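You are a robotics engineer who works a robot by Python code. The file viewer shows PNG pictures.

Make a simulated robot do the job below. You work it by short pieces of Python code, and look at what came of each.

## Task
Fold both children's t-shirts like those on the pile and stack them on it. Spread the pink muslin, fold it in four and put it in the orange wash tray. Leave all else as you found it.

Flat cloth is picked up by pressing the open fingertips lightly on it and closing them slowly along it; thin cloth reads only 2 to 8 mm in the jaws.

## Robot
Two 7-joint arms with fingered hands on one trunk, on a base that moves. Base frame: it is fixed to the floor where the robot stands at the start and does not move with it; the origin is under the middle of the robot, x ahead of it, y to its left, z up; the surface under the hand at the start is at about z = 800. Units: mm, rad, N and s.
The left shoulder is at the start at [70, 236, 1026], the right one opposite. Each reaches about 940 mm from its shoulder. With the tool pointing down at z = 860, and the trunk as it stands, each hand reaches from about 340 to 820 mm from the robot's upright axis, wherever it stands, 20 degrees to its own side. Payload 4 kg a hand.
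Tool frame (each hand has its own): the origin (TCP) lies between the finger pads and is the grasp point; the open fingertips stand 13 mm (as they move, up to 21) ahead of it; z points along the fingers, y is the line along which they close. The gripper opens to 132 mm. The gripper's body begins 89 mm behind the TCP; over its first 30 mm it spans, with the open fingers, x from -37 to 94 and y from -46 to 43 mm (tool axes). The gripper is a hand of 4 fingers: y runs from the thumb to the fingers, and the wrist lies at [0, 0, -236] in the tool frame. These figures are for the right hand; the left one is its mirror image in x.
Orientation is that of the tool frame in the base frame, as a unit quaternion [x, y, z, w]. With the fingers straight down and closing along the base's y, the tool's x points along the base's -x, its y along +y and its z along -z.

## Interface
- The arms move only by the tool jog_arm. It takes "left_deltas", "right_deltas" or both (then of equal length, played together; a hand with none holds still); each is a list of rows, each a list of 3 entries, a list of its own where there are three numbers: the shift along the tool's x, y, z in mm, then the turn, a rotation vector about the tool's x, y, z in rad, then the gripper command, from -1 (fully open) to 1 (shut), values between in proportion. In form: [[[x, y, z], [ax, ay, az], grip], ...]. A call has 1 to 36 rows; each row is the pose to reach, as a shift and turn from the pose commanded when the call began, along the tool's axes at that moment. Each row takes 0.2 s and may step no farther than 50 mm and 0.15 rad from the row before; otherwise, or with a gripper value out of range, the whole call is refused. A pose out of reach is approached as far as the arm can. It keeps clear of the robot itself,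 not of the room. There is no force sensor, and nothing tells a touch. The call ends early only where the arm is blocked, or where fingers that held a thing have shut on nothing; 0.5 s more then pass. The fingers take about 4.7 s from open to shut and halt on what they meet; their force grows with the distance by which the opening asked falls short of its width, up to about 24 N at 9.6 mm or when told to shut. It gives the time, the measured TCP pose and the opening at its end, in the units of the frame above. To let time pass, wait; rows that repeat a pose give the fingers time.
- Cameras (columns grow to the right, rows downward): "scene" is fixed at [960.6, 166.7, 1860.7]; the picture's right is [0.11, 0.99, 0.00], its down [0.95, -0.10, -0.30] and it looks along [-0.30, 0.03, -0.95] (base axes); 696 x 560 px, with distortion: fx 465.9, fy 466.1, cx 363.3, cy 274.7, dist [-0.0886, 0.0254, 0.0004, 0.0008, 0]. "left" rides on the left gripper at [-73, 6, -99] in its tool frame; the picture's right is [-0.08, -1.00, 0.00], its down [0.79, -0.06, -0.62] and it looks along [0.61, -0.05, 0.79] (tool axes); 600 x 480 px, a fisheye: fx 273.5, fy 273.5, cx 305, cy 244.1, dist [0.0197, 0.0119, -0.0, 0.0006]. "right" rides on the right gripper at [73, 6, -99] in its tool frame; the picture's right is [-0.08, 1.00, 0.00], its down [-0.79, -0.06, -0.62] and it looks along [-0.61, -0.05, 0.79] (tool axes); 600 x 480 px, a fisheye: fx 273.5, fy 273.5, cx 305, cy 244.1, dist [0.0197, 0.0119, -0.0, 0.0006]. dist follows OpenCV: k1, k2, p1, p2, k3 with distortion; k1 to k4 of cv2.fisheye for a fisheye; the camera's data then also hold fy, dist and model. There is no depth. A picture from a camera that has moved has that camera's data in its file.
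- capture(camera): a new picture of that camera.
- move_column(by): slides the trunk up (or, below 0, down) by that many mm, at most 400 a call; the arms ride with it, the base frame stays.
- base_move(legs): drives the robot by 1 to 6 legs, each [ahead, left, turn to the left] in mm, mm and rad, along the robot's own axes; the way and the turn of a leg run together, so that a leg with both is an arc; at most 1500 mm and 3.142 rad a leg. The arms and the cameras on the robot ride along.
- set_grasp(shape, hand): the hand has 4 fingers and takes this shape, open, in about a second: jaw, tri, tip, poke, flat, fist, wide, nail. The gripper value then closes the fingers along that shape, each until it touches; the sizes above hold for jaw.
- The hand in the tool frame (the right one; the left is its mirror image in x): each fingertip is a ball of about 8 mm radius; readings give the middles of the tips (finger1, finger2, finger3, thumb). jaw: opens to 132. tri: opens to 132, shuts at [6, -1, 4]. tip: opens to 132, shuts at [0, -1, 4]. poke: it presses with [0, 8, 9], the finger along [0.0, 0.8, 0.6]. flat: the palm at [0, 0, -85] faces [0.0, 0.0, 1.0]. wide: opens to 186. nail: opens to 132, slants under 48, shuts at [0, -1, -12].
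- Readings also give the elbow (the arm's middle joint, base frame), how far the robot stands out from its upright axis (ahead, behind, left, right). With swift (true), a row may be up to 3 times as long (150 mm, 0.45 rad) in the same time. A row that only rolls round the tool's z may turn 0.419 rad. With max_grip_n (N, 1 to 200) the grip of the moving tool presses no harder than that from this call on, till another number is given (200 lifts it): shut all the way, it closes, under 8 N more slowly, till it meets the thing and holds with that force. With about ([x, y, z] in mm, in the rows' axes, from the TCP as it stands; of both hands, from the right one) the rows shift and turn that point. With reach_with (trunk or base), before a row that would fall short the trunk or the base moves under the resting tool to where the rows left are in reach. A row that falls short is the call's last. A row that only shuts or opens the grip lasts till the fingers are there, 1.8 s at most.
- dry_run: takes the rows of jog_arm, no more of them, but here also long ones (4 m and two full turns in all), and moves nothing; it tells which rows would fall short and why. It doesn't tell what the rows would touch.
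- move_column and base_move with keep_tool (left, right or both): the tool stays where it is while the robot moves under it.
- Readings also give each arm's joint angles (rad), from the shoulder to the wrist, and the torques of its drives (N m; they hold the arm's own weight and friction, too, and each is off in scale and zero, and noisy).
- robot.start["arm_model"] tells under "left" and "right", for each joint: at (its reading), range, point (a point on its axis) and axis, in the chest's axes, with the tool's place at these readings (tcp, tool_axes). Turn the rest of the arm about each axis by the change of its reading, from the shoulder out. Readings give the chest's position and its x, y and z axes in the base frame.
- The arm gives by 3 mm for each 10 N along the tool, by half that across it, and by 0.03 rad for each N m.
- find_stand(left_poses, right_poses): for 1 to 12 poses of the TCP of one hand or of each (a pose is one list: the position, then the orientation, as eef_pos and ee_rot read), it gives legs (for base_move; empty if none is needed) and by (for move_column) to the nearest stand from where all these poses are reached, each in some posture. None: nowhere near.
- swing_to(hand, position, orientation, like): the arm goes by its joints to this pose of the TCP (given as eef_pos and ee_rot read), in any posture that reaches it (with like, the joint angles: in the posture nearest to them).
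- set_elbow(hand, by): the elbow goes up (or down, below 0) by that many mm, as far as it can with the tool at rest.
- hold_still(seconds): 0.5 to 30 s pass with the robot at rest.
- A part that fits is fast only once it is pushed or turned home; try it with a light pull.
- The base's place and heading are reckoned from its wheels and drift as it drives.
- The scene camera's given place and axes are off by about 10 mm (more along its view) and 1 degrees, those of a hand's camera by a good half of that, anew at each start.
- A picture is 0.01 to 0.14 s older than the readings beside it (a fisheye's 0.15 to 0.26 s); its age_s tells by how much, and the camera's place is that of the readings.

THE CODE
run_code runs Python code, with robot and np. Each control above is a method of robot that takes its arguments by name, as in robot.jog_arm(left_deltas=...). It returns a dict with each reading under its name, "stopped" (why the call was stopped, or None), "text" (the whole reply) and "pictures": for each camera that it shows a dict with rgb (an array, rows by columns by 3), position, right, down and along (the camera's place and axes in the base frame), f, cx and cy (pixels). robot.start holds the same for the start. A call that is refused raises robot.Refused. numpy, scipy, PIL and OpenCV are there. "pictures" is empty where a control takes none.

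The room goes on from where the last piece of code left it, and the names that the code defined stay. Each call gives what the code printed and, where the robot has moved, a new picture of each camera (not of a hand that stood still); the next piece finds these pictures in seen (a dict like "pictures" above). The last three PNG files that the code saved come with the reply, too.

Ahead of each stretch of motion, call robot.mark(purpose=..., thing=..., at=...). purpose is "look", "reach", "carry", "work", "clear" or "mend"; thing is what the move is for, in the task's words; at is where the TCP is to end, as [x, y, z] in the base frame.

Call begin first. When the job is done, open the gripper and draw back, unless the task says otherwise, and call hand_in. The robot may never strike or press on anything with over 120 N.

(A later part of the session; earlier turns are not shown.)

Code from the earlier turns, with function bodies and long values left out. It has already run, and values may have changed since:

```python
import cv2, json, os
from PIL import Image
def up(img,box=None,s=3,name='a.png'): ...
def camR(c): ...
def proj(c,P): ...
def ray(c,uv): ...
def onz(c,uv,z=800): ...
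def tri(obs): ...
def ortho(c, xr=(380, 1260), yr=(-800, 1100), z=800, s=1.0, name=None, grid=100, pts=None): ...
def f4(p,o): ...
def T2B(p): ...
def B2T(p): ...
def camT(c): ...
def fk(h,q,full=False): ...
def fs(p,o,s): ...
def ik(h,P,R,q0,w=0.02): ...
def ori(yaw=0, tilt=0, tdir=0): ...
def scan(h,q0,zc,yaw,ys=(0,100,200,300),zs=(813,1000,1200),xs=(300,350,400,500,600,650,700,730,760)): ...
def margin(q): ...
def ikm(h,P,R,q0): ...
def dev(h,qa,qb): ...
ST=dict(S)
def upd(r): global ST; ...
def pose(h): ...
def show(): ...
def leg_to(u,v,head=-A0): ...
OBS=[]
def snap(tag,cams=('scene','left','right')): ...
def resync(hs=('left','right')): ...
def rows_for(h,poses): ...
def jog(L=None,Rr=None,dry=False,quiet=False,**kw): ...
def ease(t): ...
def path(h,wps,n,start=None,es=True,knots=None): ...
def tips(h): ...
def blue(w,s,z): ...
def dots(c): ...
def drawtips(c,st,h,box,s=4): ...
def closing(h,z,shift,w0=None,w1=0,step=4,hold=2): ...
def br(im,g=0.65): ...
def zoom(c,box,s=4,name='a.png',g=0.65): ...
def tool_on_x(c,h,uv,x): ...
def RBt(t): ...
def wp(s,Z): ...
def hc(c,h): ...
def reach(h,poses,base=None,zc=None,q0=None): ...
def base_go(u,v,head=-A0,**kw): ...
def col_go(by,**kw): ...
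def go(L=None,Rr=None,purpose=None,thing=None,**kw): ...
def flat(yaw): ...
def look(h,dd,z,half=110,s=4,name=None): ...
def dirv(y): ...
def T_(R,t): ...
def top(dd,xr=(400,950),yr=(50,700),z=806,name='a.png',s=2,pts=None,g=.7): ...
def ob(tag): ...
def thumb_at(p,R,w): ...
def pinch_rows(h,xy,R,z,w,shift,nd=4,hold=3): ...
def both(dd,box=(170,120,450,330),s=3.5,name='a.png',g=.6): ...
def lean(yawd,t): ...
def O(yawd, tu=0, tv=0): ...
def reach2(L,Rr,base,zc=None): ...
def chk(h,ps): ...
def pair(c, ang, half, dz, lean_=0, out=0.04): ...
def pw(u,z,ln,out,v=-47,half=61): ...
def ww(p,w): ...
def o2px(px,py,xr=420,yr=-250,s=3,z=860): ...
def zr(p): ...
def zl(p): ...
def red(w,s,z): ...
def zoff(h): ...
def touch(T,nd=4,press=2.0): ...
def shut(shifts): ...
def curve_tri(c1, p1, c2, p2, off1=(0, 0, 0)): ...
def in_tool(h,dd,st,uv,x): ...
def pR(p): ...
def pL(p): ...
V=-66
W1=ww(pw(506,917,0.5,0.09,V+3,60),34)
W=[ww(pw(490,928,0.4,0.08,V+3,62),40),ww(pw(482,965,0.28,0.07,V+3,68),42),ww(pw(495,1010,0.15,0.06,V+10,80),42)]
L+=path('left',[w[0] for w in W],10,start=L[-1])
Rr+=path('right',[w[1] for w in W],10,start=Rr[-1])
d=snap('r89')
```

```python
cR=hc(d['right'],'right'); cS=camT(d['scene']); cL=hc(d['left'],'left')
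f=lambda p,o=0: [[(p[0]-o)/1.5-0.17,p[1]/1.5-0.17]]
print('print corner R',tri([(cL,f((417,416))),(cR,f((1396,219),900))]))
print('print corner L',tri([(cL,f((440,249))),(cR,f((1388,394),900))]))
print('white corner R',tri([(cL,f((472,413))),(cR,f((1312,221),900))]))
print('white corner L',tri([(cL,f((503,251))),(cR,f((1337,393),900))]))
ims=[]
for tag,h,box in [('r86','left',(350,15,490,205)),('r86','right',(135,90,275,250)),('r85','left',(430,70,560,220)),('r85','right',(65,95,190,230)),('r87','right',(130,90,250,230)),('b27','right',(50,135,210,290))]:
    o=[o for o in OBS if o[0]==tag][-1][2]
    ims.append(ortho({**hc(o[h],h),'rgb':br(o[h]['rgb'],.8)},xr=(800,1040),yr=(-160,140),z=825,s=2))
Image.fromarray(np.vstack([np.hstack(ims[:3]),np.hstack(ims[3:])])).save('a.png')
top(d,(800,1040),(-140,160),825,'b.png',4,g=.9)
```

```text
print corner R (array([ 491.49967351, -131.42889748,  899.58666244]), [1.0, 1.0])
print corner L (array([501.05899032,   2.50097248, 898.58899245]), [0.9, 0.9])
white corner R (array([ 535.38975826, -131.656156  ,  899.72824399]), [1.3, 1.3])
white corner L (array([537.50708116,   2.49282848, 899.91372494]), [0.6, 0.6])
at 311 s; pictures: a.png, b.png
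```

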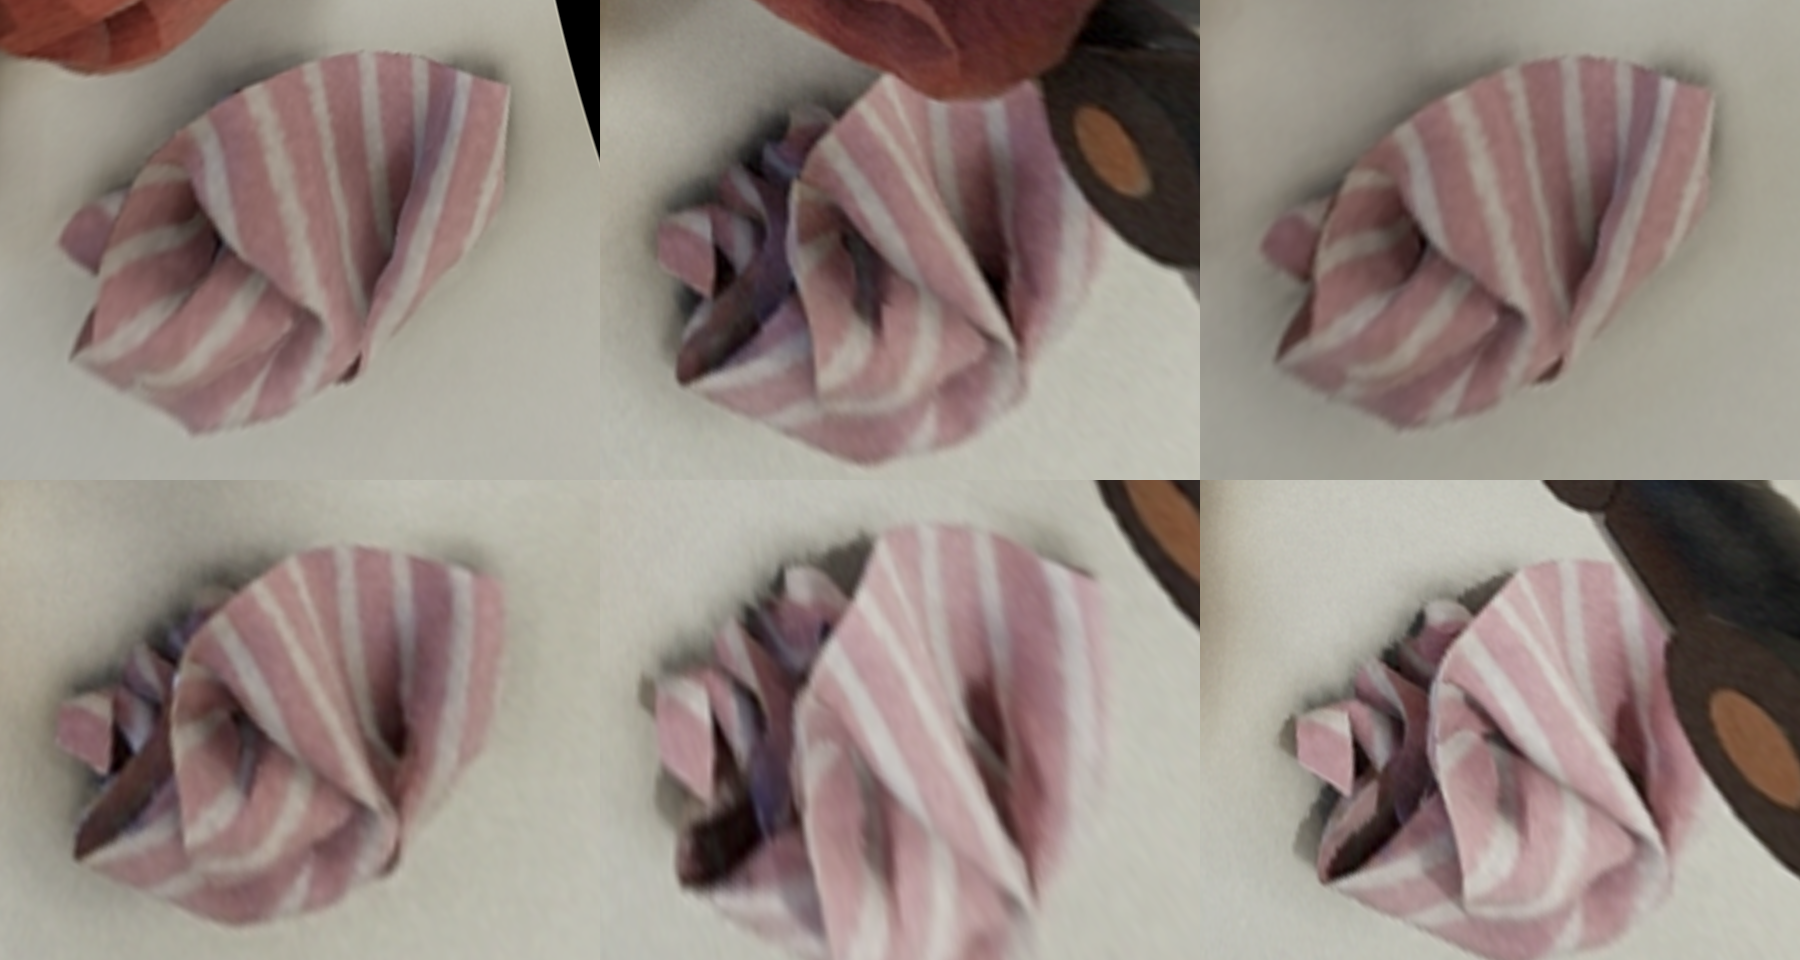

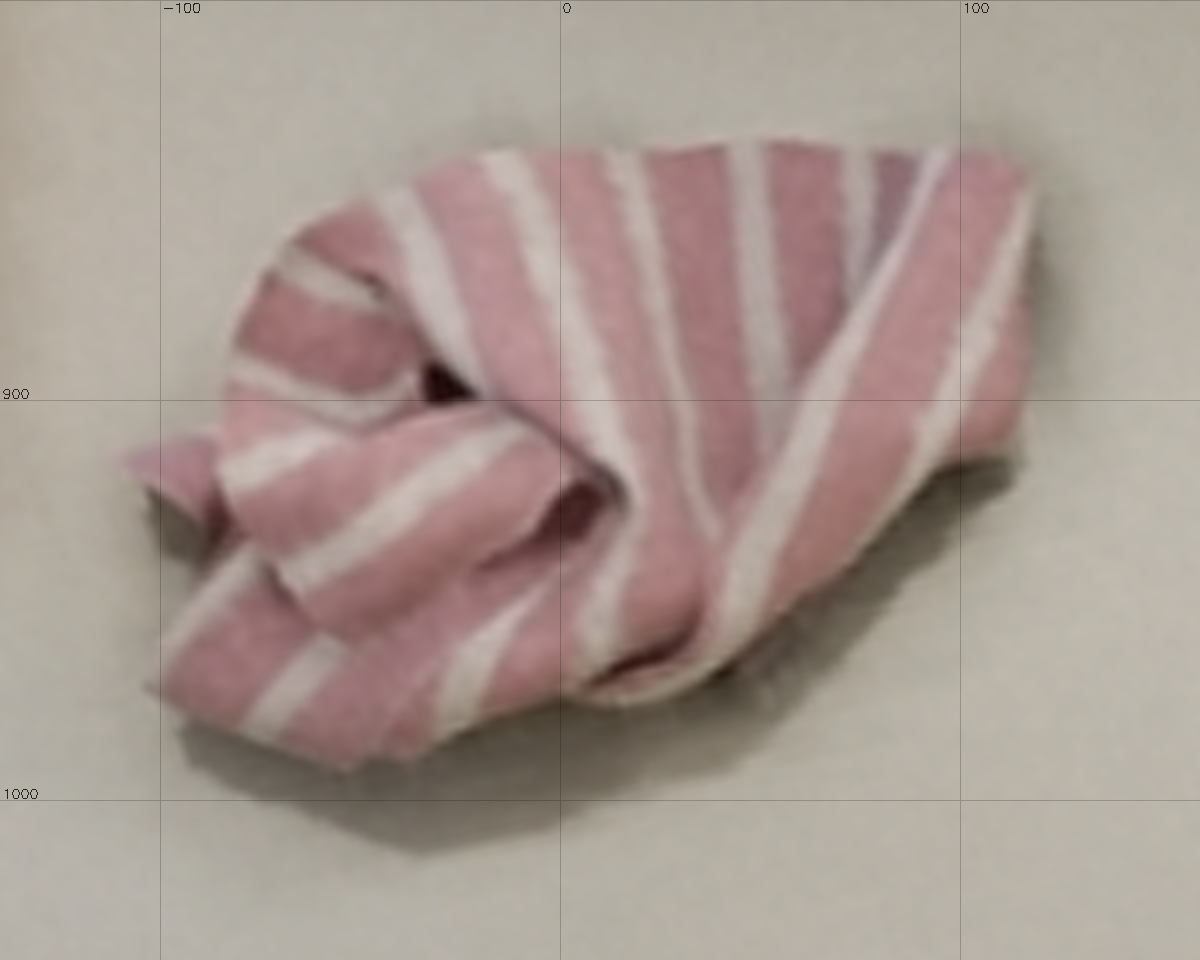

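```python
show()
def oc(tag,h): 
    o=[o for o in OBS if o[0]==tag][-1][2]; return camT(o['scene']) if h=='scene' else hc(o[h],h)
def op(c,px,py,x0=800,y0=-160,s=2,z=825): return (c,proj(c,np.array([[x0+py/s,y0+px/s,z]])))
cS2=dict(camT(d['scene'])); cSo=dict(cS2); cSo['position']=cS2['position']+np.array([5,-19,0])
def sp(u,v): return (cSo,proj(cS2,np.array([[u,v,825.]])))
print('C1',tri([op(oc('r86','right'),820-600,400),op(oc('r85','right'),188,867-480),sp(959,-57)]))
print('fold tip',tri([op(oc('r86','left'),510,85),op(oc('r85','right'),500,578-480),sp(845,118)]))
print('w@edge a',tri([op(oc('r86','left'),200,128),op(oc('r85','right'),215,620-480),sp(847,-42)]))
print('w@edge b',tri([op(oc('r86','left'),367,54),op(oc('r85','right'),345,547-480),sp(836,46)]))
print('far tip',tri([op(oc('r86','left'),70,358),op(oc('r85','right'),77,860-480),sp(972,-103)]))
print('small tip',tri([op(oc('r86','left'),57,242),op(oc('r85','right'),57,740-480),sp(915,-110)]))
```

```text
left T [ 495.1   22.  1006.8] w 40.9 q [ 2.29  0.4  -2.02  2.26 -1.01  0.26  0.26] z [ 0.15  -0.069 -0.986] y [-0.989 -0.01  -0.149]
right T [ 494.  -136.3 1014.4] w 40.3 q [ 2.35  0.5  -2.07  2.32 -1.01  0.27  0.22] z [ 0.155  0.064 -0.986] y [-0.988  0.006 -0.154]
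base [58.5, -59.3, -0.283] chest [65.0, -61.8, 1220.5] t 311.3
C1 (array([964.01319838, -67.61444842, 852.17575824]), [2.4, 5.5, 4.6])
fold tip (array([850.98277859,  95.53962331, 816.35378026]), [2.1, 3.4, 1.5])
w@edge a (array([854.66216539, -55.01195677, 839.88827941]), [2.3, 4.3, 2.4])
w@edge b (array([840.96785064,  20.01385375, 807.61478178]), [2.5, 3.2, 0.8])
far tip (array([ 977.5140504 , -121.61469554,  830.60751758]), [3.5, 4.9, 2.4])
small tip (array([ 921.50253279, -130.19234754,  828.01363094]), [2.5, 4.8, 2.9])
at 311 s; pictures: none, as the robot has not moved
```

```python
robot.mark(purpose='reach',thing='pink muslin',at=T2B([930,-70,930]).round(0).tolist())
r=base_go(295,30); print(r['stopped'])
L=path('left',[([820,105,985],O(180,-0.1,0.03),42),([868,95,915],O(180,-0.05,0.03),42)],12)
Rr=path('right',[([860,-70,1000],O(180,-0.15,-0.03),42),([935,-80,935],O(180,-0.15,-0.03),42)],12)
r=go(L,Rr,'reach','pink muslin')
d=snap('m0')
Image.fromarray(cv2.resize(br(d['right']['rgb'],.8),None,fx=2,fy=2,interpolation=cv2.INTER_CUBIC)).save('a.png')
Image.fromarray(cv2.resize(br(d['left']['rgb'],.8),None,fx=2,fy=2,interpolation=cv2.INTER_CUBIC)).save('b.png')
```

```text
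base [297.2  26.7   0. ] -0.005
None
left [867.3  92.6 915.7] off [-0.7 -2.4  0.7] [-0.01  -0.003  0.004] w 40.9 q [ 2.02  0.22 -2.23  1.63 -0.94  0.36 -0.17] tq [19.   0.5  8.5 -4.4  0.   0.2 -0.1]
right [933.6 -80.8 937.3] off [-1.4 -0.8  2.3] [ 0.005 -0.004 -0.003] w 40.6 q [ 1.98  0.29 -2.18  1.48 -1.02  0.3  -0.36] tq [22.4  0.3  7.5 -3.2  0.1 -0.1  0. ]
at 316 s; pictures: scene, right, left, a.png, b.png
```

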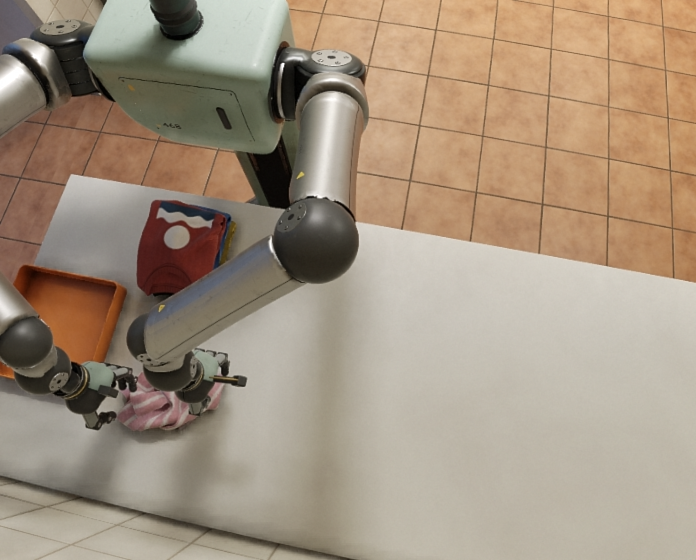

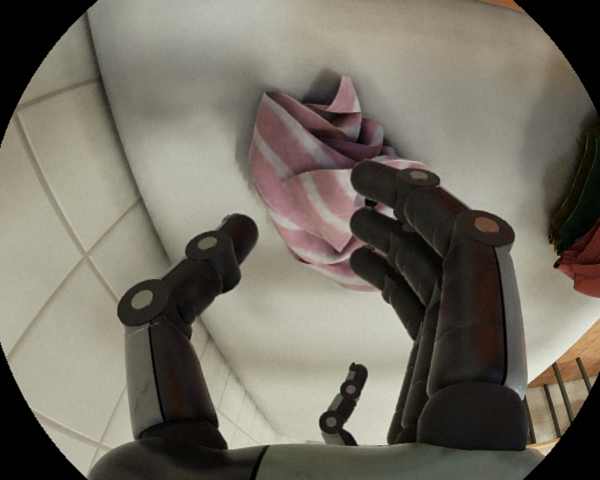

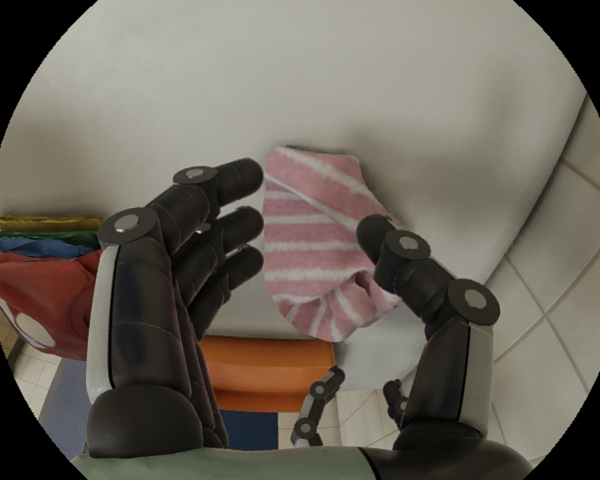

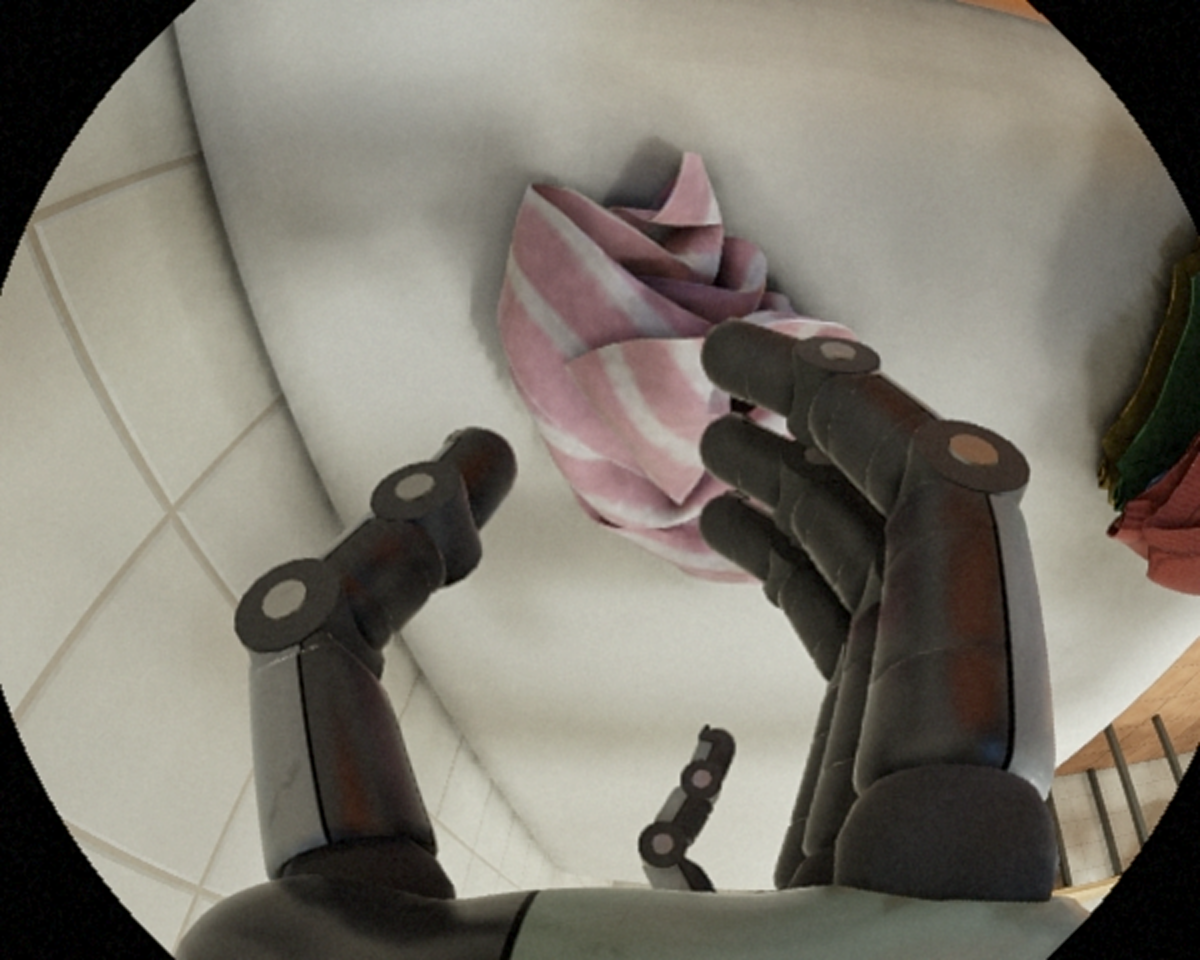

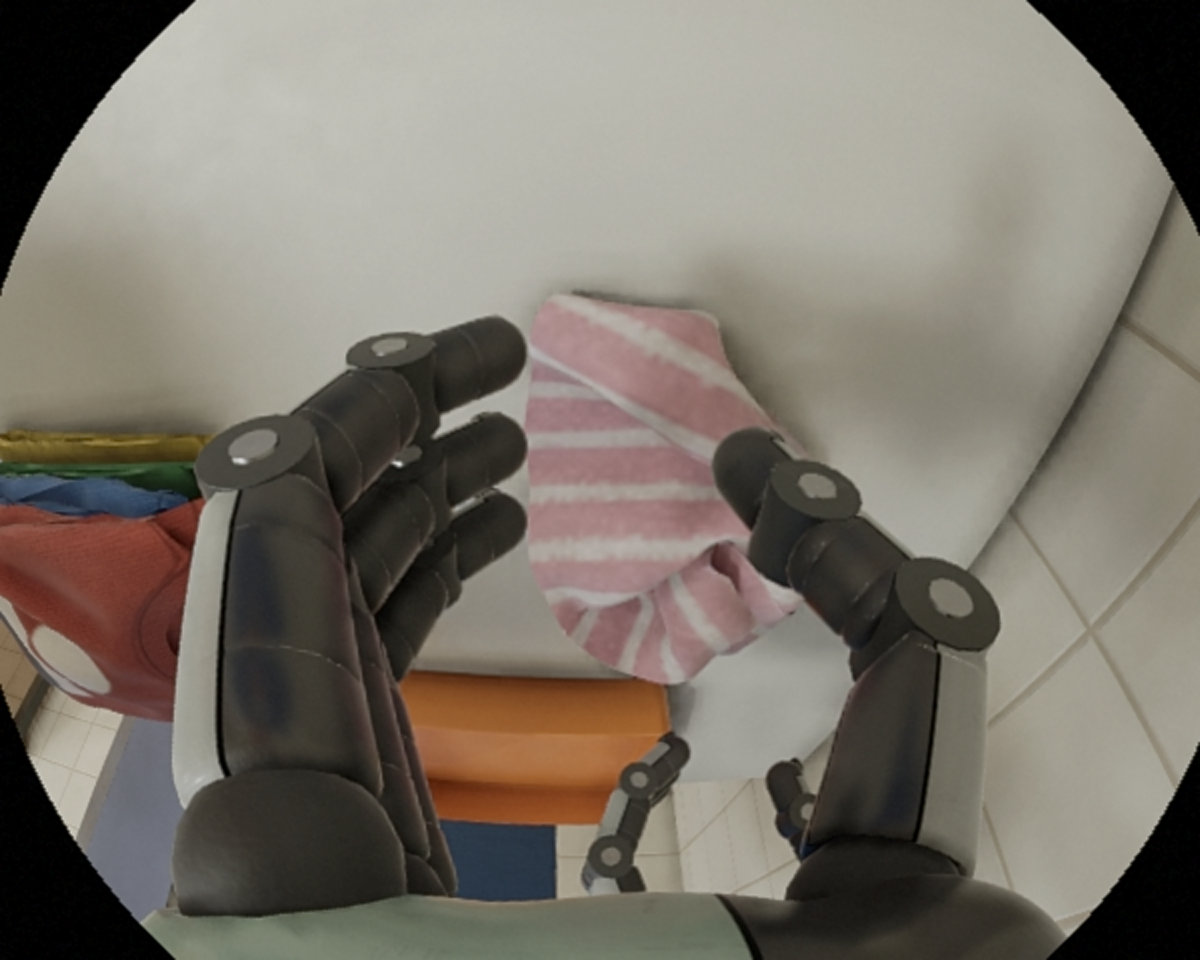

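```python
zoom(d['left'],(245,130,425,350),6,'a.png',1.0)
zoom(d['right'],(230,60,450,300),5,'b.png',1.0)
ims=[]
for tag,h in [('m0','left'),('r86','left'),('r85','left'),('r84','scene')]:
    o=[o for o in OBS if o[0]==tag][-1][2]
    ims.append(ortho({**oc(tag,h),'rgb':br(o[h]['rgb'],.9)},xr=(820,1000),yr=(-20,140),z=812,s=3,grid=0))
Image.fromarray(np.hstack(ims)).save('c.png')
```

```text
at 316 s; pictures: a.png, b.png, c.png
```

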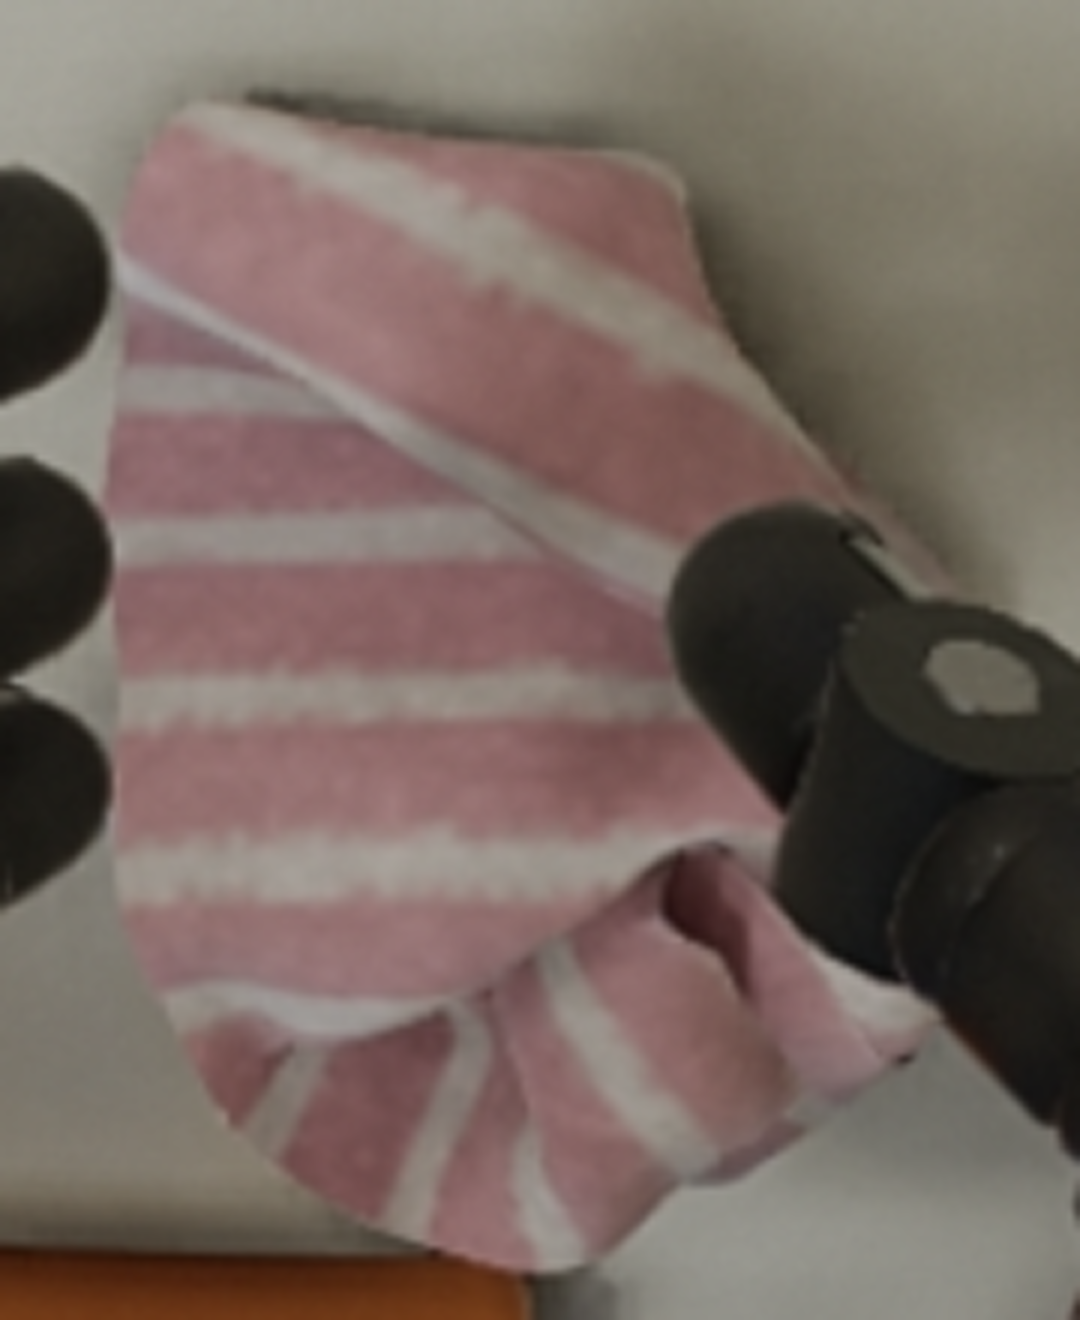

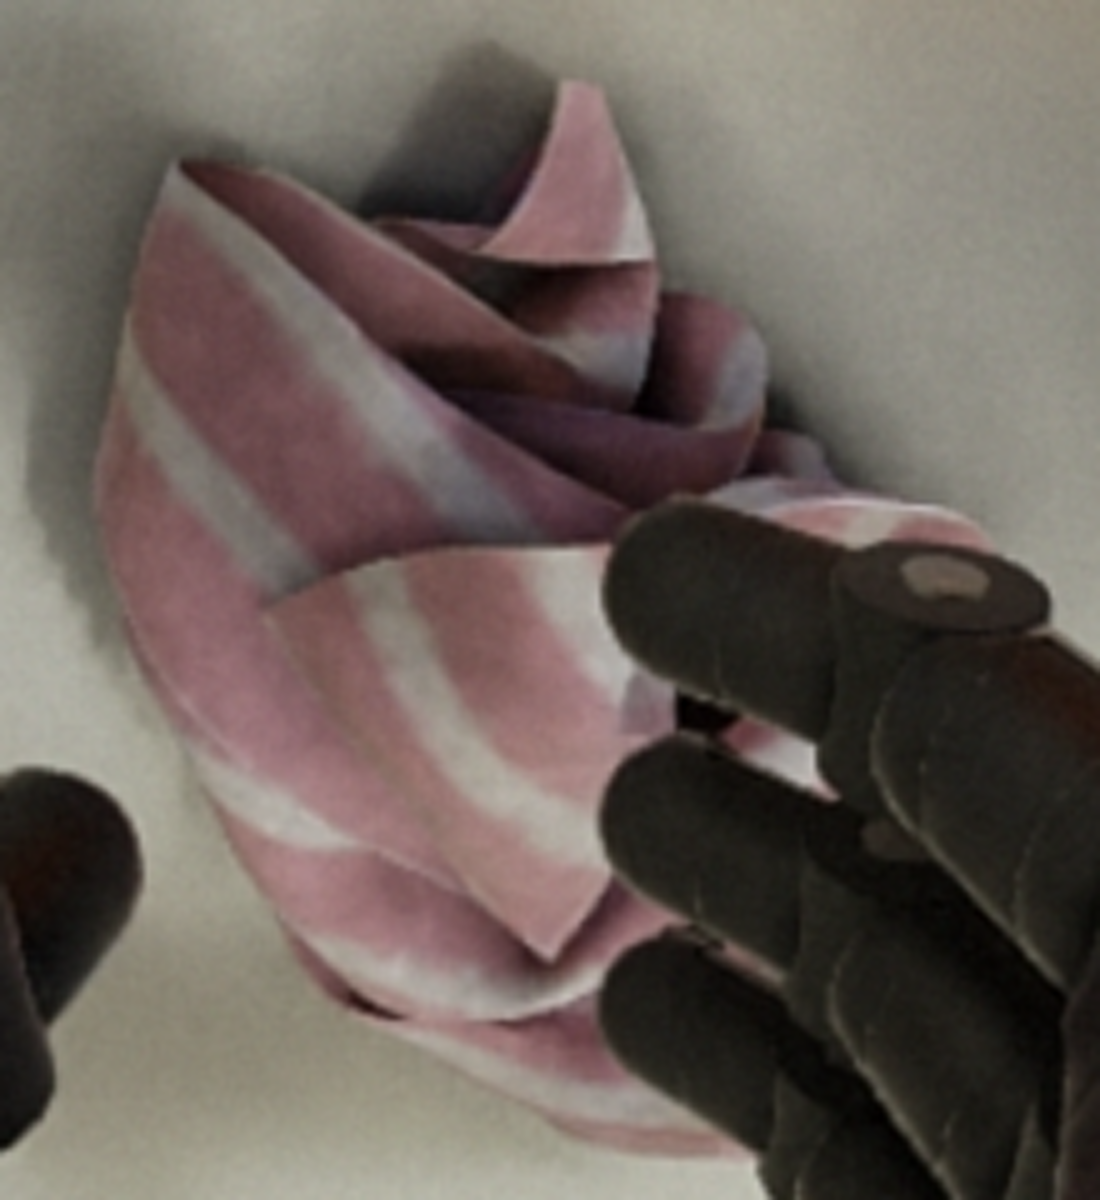

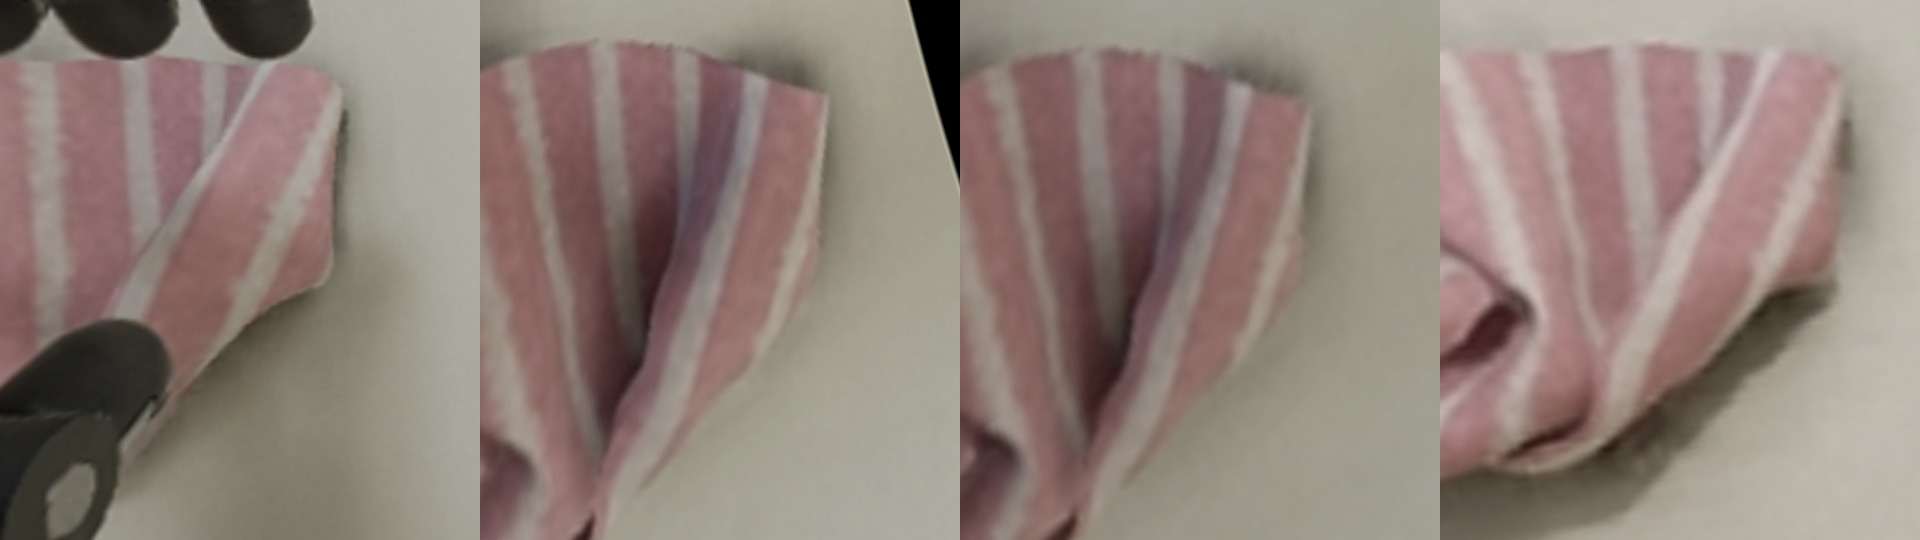

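```python
cR=hc(d['right'],'right'); cL=hc(d['left'],'left')
zr=lambda p:(cR,[np.array(p)/5+[230,60]-0.4]); zl=lambda p:(cL,[np.array(p)/6+[245,130]-0.42])
for n,a,b,s in [('C1',(265,610),(797,1110),(959,-57)),('w1',(370,568),(700,1168),(946,-70)),('w2',(560,548),(550,1268),(919,-84)),('bend',(550,960),(668,900),(921,5))]:
    print(n,tri([zr(a),zl(b)]),tri([zr(a),zl(b),sp(*s)]))
print('w3',tri([zl((410,1228)),sp(892,-82)]),'w4',tri([zl((250,1135)),sp(866,-68)]),'w5',tri([zl((180,1010)),sp(847,-42)]))
print('w6',tri([zl((118,870)),sp(838,-14)]),'w7',tri([zl((117,702)),sp(838,16)]),'w8',tri([zl((112,543)),sp(836,46)]),'w9',tri([zl((120,392)),sp(838,75)]),'w10',tri([zl((118,272)),sp(838,95)]),'w11',tri([zl((205,103)),sp(845,118)]))
print('low white a',tri([zr((290,580)),sp(961,-58)]),'far tip',tri([zr((180,162)),sp(972,-103)]),'small',tri([zr((580,82)),sp(915,-110)]))
print('low w2',tri([zr((520,530)),sp(937,-78)]))
look('right',d,850,110,4,'a.png'); look('left',d,812,110,4,'b.png')
```

```text
C1 (array([962.24484936, -63.66421547, 853.43526787]), [2.0, 2.0]) (array([962.04929623, -63.24214559, 853.26438668]), [2.2, 1.9, 0.7])
w1 (array([944.90163285, -72.80029167, 858.84348899]), [1.7, 1.7]) (array([946.24544572, -72.86027094, 858.49608737]), [0.8, 2.9, 2.4])
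w2 (array([917.48985106, -82.14532911, 872.65797957]), [1.8, 1.8]) (array([918.98849237, -81.17958645, 871.91321806]), [0.4, 3.5, 3.3])
bend (array([921.27727167,  -0.42022785, 859.46030917]), [0.6, 0.6]) (array([922.37116016,  -0.2545466 , 859.18128609]), [0.5, 1.7, 2.1])
w3 (array([894.08896789, -82.52695827, 863.23015852]), [2.3, 2.3]) w4 (array([867.47861771, -76.22397137, 847.905676  ]), [3.7, 3.7]) w5 (array([851.74136743, -55.8925539 , 836.16803212]), [0.5, 0.5])
w6 (array([841.76450776, -32.87799825, 825.10480996]), [1.2, 1.2]) w7 (array([841.22526458,  -8.83383252, 810.24263981]), [1.3, 1.3]) w8 (array([839.78535194,  20.00828578, 806.11052995]), [0.5, 0.5]) w9 (array([842.0462727 ,  53.46214601, 817.35656053]), [0.7, 0.7]) w10 (array([842.51025341,  77.53995297, 829.27762029]), [0.7, 0.7]) w11 (array([851.08464801, 102.49653583, 835.99808242]), [0.8, 0.8])
low white a (array([962.66099507, -65.56293041, 848.35778475]), [1.4, 1.4]) far tip (array([ 977.99273298, -125.53839347,  818.48966984]), [0.4, 0.4]) small (array([ 918.56909035, -133.97989163,  815.5470828 ]), [1.8, 1.8])
low w2 (array([932.49239224, -78.89658478, 860.9474324 ]), [7.3, 7.3])
at 316 s; pictures: a.png, b.png
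```

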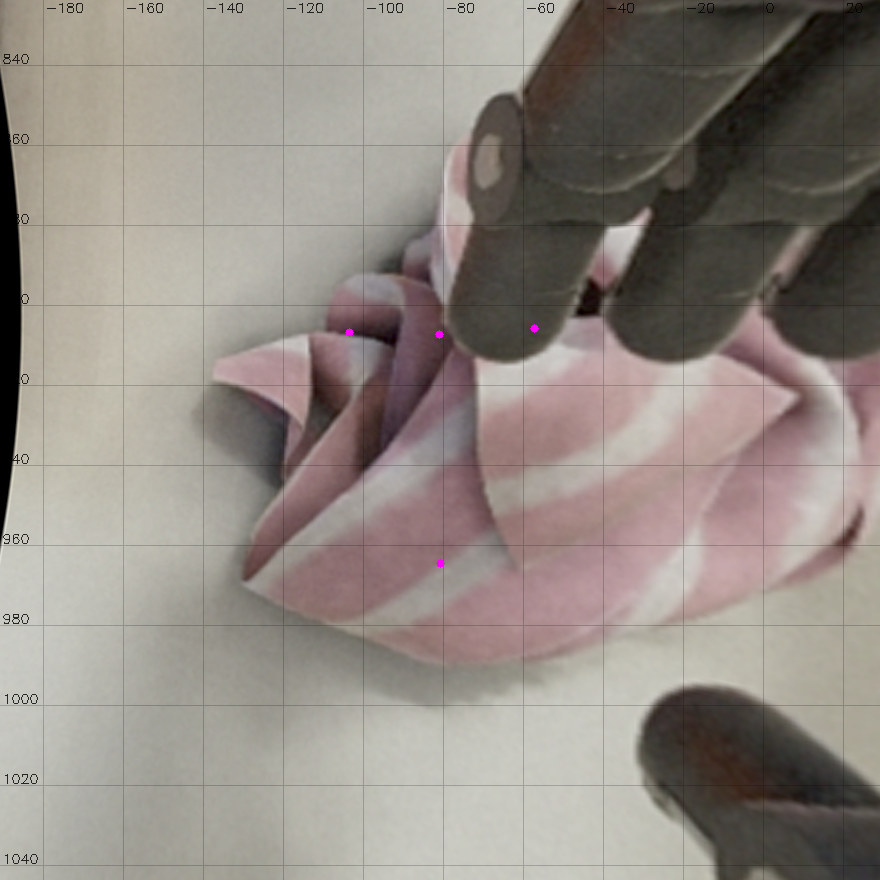

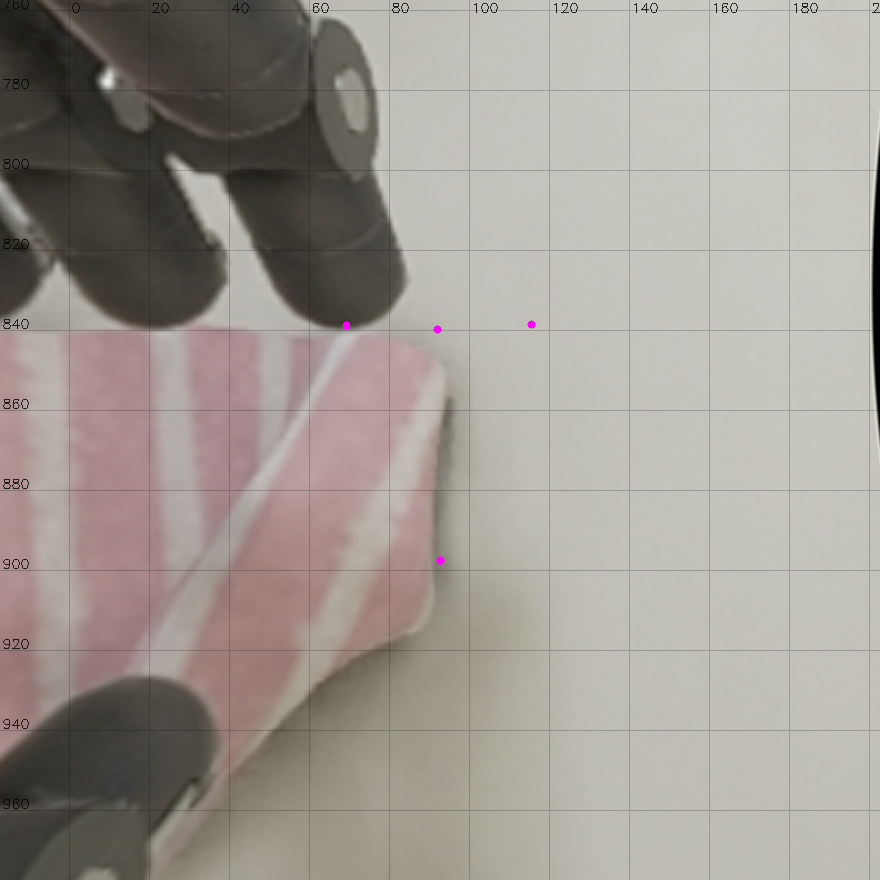

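```python
def rm(h,P,R,zc,q0=None):
    q,e=ikm(h,np.array(P,float)-[0,0,zc],R,np.array(ST[h+'_joint angles']) if q0 is None else q0); return e,margin(q),q
for zc in (1220,1340):
  for z in (1300,1100,825):
    for t in ((0,0.4,0.8,1.1) if z>900 else (-0.4,-0.2,0,0.2,0.4)):
        s=''
        for x in (250,300,350,400,500,600,700,750,800,850,900):
            e,m,q=rm('right',[x,-200,z],O(180,-t,0),zc); s+=' %d:%s'%(x,'%.2f'%m if e<1 else ' -- ')
        print(zc,z,t,s)
print(robot.start['text'][:1500])
```

```text
1220 1300 0  250: --  300: --  350: --  400: --  500: --  600: --  700: --  750: --  800: --  850: --  900: -- 
1220 1300 0.4  250: --  300: --  350: --  400: --  500:0.10 600:0.20 700:0.11 750: --  800: --  850: --  900: -- 
1220 1300 0.8  250: --  300: --  350: --  400: --  500:0.10 600:0.19 700:0.26 750:0.29 800:0.30 850:0.37 900: -- 
1220 1300 1.1  250: --  300: --  350: --  400: --  500:0.07 600:0.19 700:0.30 750:0.35 800:0.39 850:0.44 900:0.51
1220 1100 0  250: --  300: --  350:0.12 400:0.20 500:0.24 600:0.20 700: --  750: --  800: --  850: --  900: -- 
1220 1100 0.4  250: --  300: --  350: --  400: --  500:0.22 600:0.27 700:0.30 750:0.29 800:0.31 850: --  900: -- 
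1220 1100 0.8  250: --  300: --  350: --  400: --  500: --  600:0.27 700:0.35 750:0.38 800:0.41 850:0.43 900:0.54
1220 1100 1.1  250: --  300: --  350: --  400: --  500: --  600:0.17 700:0.45 750:0.54 800:0.64 850:0.75 900:0.84
1220 825 -0.4  250:0.19 300:0.30 350:0.31 400:0.31 500:0.26 600: --  700: --  750: --  800: --  850: --  900: -- 
1220 825 -0.2  250:0.03 300:0.18 350:0.30 400:0.31 500:0.31 600:0.28 700: --  750: --  800: --  850: --  900: -- 
1220 825 0  250: --  300:0.03 350:0.18 400:0.31 500:0.33 600:0.33 700:0.28 750: --  800: --  850: --  900: -- 
1220 825 0.2  250: --  300: --  350:0.05 400:0.20 500:0.34 600:0.36 700:0.35 750:0.36 800: --  850: --  900: -- 
1220 825 0.4  250: --  300: --  350: --  400:0.09 500:0.34 600:0.39 700:0.42 750:0.42 800:0.44 850: --  900: -- 
1340 1300 0  250: --  300:0.09 350:0.12 400:0.15 500:0.21 600:0.04 700: --  750: --  800: --  850: --  900: -- 
1340 1300 0.4  250: --  300: --  350: --  400:0.10 500:0.18 600:0.24 700:0.27 750:0.26 800: --  850: --  900: -- 
1340 1300 0.8  250: --  300: --  350: --  400: --  500:0.07 600:0.24 700:0.31 750:0.34 800:0.36 850:0.37 900:0.38
1340 1300 1.1  250: --  300: --  350: --  400: --  500: --  600:0.20 700:0.37 750:0.43 800:0.49 850:0.56 900:0.68
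1340 1100 0  250: --  300: --  350:0.04 400:0.21 500:0.29 600:0.29 700:0.13 750: --  800: --  850: --  900: -- 
1340 1100 0.4  250: --  300: --  350: --  400: --  500:0.24 600:0.32 700:0.34 750:0.34 800:0.33 850: --  900: -- 
1340 1100 0.8  250: --  300: --  350: --  400: --  500: --  600:0.34 700:0.44 750:0.48 800:0.52 850:0.57 900:0.63
1340 1100 1.1  250: --  300: --  350: --  400: --  500: --  600:0.23 700:0.56 750:0.74 800:0.94 850:1.01 900:0.88
1340 825 -0.4  250:0.32 300:0.33 350:0.33 400:0.32 500:0.29 600: --  700: --  750: --  800: --  850: --  900: -- 
1340 825 -0.2  250:0.32 300:0.33 350:0.34 400:0.34 500:0.33 600:0.30 700: --  750: --  800: --  850: --  900: -- 
1340 825 0  250:0.21 300:0.32 350:0.34 400:0.36 500:0.37 600:0.36 700: --  750: --  800: --  850: --  900: -- 
1340 825 0.2  250:0.15 300:0.23 350:0.34 400:0.38 500:0.41 600:0.42 700:0.41 750: --  800: --  850: --  900: -- 
1340 825 0.4  250:0.10 300:0.17 350:0.27 400:0.38 500:0.50 600:0.52 700:0.55 750:0.61 800: --  850: --  900: -- 
time_s: 0.0
left_eef_pos: [426.8, 236.8, 1024.0]
left_ee_rot: [-0.002, 1.0, -0.002, -0.001]
left_grip_width: 131.7
left_shape: jaw
left_fingertips: [[-22.2, 73.4, 5.1], [0.0, 73.7, 4.6], [23.1, 73.7, 5.4], [0.1, -75.6, 3.7]]
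left_joint angles: [-0.291, 2.55, 0.827, 1.934, -1.4, 0.951, -2.112]
left_joint torques: [10.83, 3.99, 6.67, -7.51, 0.01, 0.12, -0.11]
left_elbow: [177.1, 410.1, 1309.0]
right_eef_pos: [464.0, -135.0, 1043.4]
right_ee_rot: [0.0, 1.0, 0.002, 0.003]
right_grip_width: 132.0
right_shape: jaw
right_fingertips: [[22.7, 74.0, 5.0], [0.0, 73.7, 4.8], [-22.9, 73.6, 5.3], [-0.2, -74.9, 4.6]]
right_joint angles: [2.756, 0.333, -2.231, 1.733, -1.285, 1.04, 1.171]
right_joint torques: [13.3, -0.21, 4.37, -6.57, 0.04, 0.11, -0.02]
right_elbow: [215.0, -326.0, 1330.9]
trunk travel left (down, up): [-506.0, 434.0]
robot x, y, heading: [-2.9, 0.5, 0.001]
stands out: [530.0, 290.0, 490.0, 400.0]
chest position: [2.6, 0.7, 1026.2]
chest axes: [[1.0, 0.0, -0.0027], [0.0, 1.0, -0.0005], [0.0027, 0.0005, 1.0]]
at 316 s; pictures: none, as the robot has not moved
```

```python
ims=[]
for tag,h,box in [('r88','left',(445,55,545,205)),('r89','left',(485,90,585,240)),('r87','left',(395,30,495,180)),('r88','right',(95,105,195,255)),('r89','right',(45,130,145,280))]:
    o=[o for o in OBS if o[0]==tag][-1][2]
    im=br(o[h]['rgb'][box[1]:box[3],box[0]:box[2]],.8); im=cv2.resize(im,None,fx=6,fy=6,interpolation=cv2.INTER_CUBIC)
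    ims.append(np.rot90(im,1 if h=='left' else -1))
Image.fromarray(np.vstack([np.hstack(ims[:2]),np.hstack(ims[3:])])).save('a.png')
```

```text
at 316 s; pictures: a.png
```

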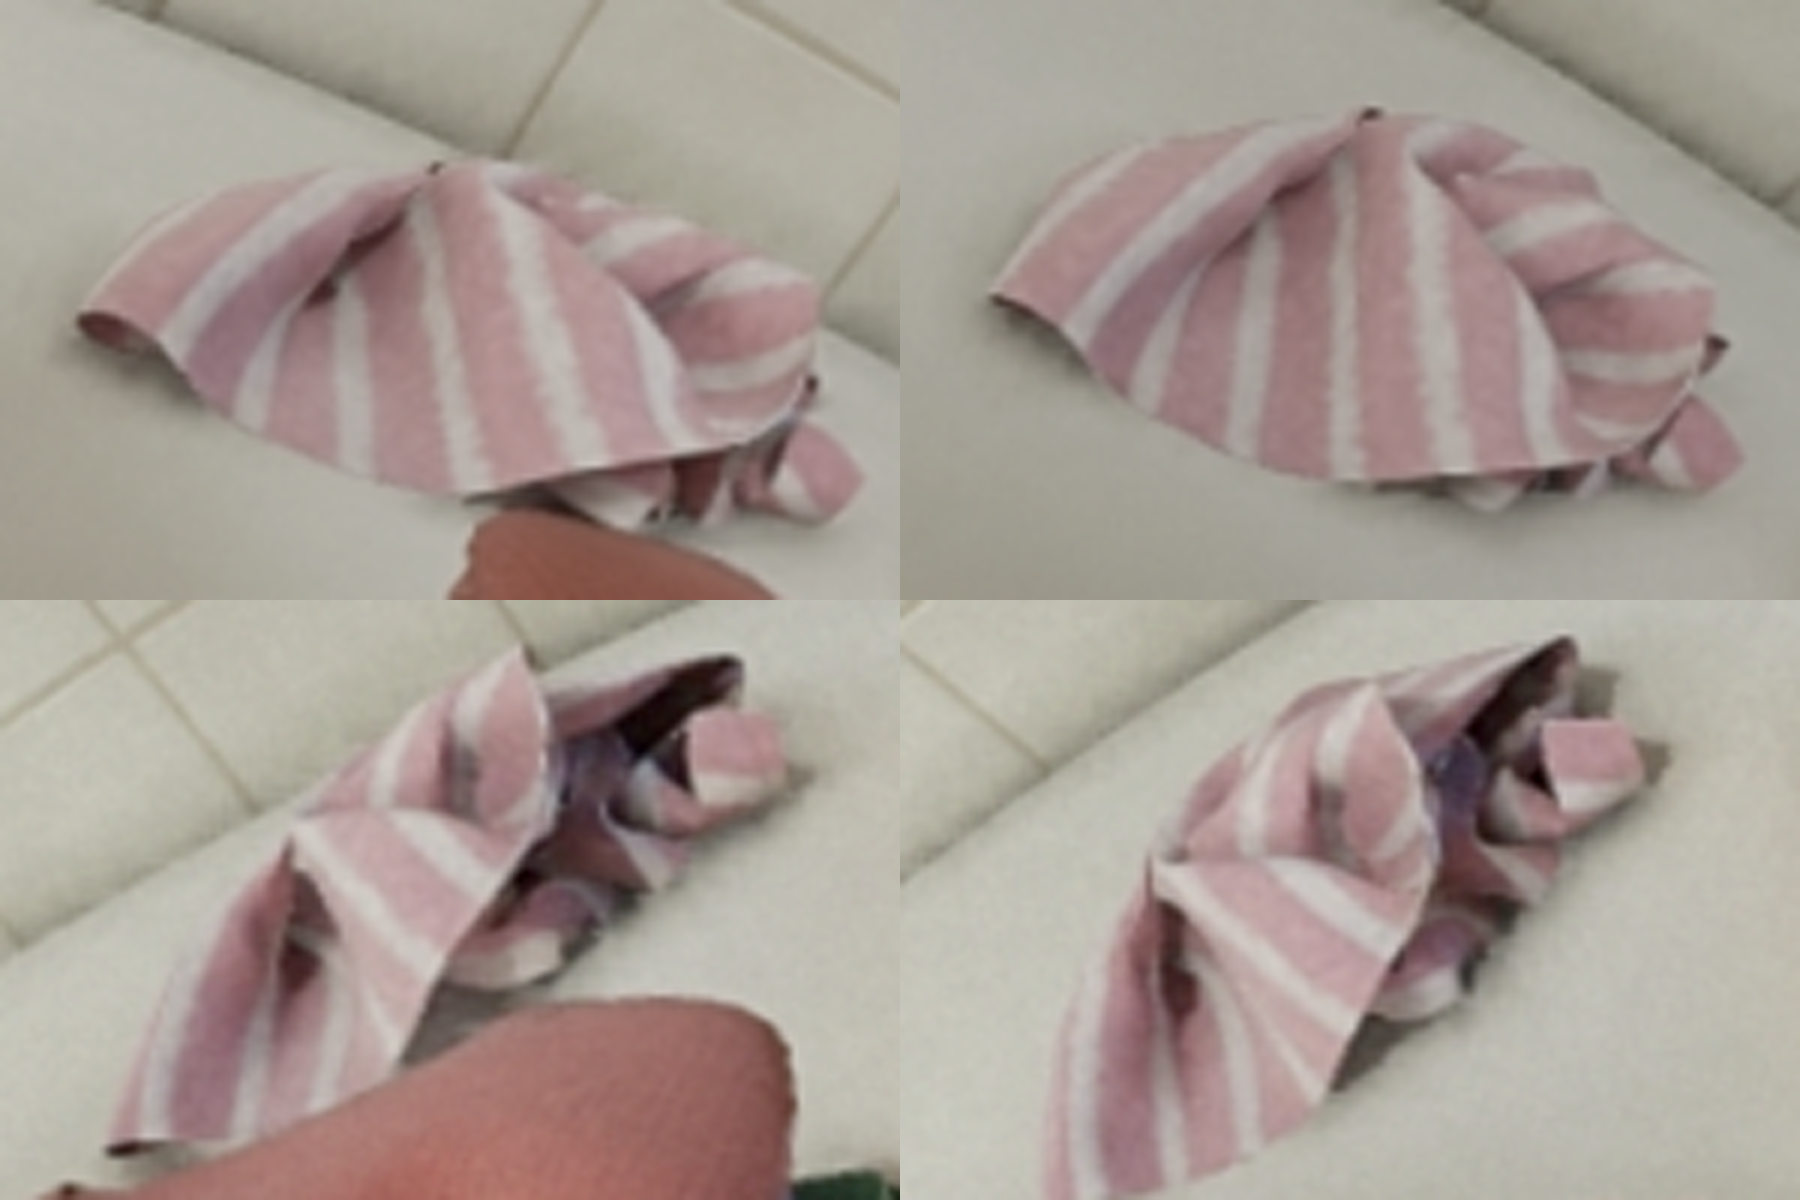

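```python
zp=lambda P: np.array(P,float)/5+[230,60]-0.4
c86=oc('r86','right'); c85=oc('r85','right'); c27=oc('b27','right')
# lower layer: its white stripe, and its free edge
S=np.array([(968,-99),(955,-89),(945,-81),(938,-77)],float)
print('stripe/scene',curve_tri(cSo,proj(cS2,np.c_[S,np.full(4,825)]),cR,zp([(180,175),(290,290),(400,400),(500,520),(540,570)])))
o86=[o for o in OBS if o[0]=='r86'][-1][2]; o87=[o for o in OBS if o[0]=='r87'][-1][2]
a=ortho({**c86,'rgb':br(o86['right']['rgb'],.7)},xr=(880,1000),yr=(-140,-20),z=845,s=6,grid=20)
b=ortho({**cR,'rgb':br(d['right']['rgb'],.7)},xr=(880,1000),yr=(-140,-20),z=845,s=6,grid=20)
c=ortho({**cSo,'rgb':br(OBS[[o[0] for o in OBS].index('r84')][2]['scene']['rgb'],.8)},xr=(880,1000),yr=(-140,-20),z=845,s=6,grid=20)
im=np.hstack([a,b,c]).copy()
for k in range(0,19): cv2.line(im,(k*120,0),(k*120,720),(0,0,0),1)
for k in range(0,7): cv2.line(im,(0,k*120),(2160,k*120),(0,0,0),1)
Image.fromarray(im).save('a.png'); print(c86['position'],cR['position'],cSo['position'])
```

```text
stripe/scene [[ 973.1 -118.8  823.5    0.3]
 [ 959.6 -105.2  830.5    0.1]
 [ 949.3  -95.   835.     0.3]
 [ 942.1  -88.9  839.5    0.3]]
[ 652.48204595 -205.70685545 1107.43953382] [ 911.89949782 -155.02871835 1031.94616088] [ 878.6879346   413.67845214 1860.7       ]
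at 316 s; pictures: none, as the robot has not moved
```

```python
o=[o for o in OBS if o[0]=='r85'][-1][2]
zoom(o['right'],(40,0,240,110),6,'a.png',.8); zoom(o['left'],(330,195,490,320),7,'b.png',.8); zoom(o['scene'],(0,250,140,410),7,'c.png',.8)
for yw,tu,tv in [(105,0,-0.7),(105,-0.1,-0.7),(100,-0.1,-0.8),(95,-0.15,-0.8)]:
    R=O(yw,tu,tv); print(yw,tu,tv,R[:,1].round(2),R[:,0].round(2)); reach('right',[thumb_at([932,-102,855],R,30),thumb_at([922,-66,856],R,30),thumb_at([922,-66,858],R,0)])
```

```text
105 0 -0.7 [-0.26  0.74  0.62] [-0.97 -0.2  -0.17]
right [(0.0, 0.56), (0.0, 0.57), (0.0, 0.57)]
105 -0.1 -0.7 [-0.29  0.75  0.6 ] [-0.95 -0.17 -0.26]
right [(0.0, 0.59), (0.0, 0.6), (0.0, 0.6)]
100 -0.1 -0.8 [-0.21  0.69  0.69] [-0.97 -0.08 -0.21]
right [(0.0, 0.63), (0.0, 0.64), (0.0, 0.64)]
95 -0.15 -0.8 [-0.14  0.7   0.7 ] [-0.98 -0.   -0.2 ]
right [(0.0, 0.64), (0.0, 0.66), (0.0, 0.66)]
at 316 s; pictures: a.png, b.png, c.png
```

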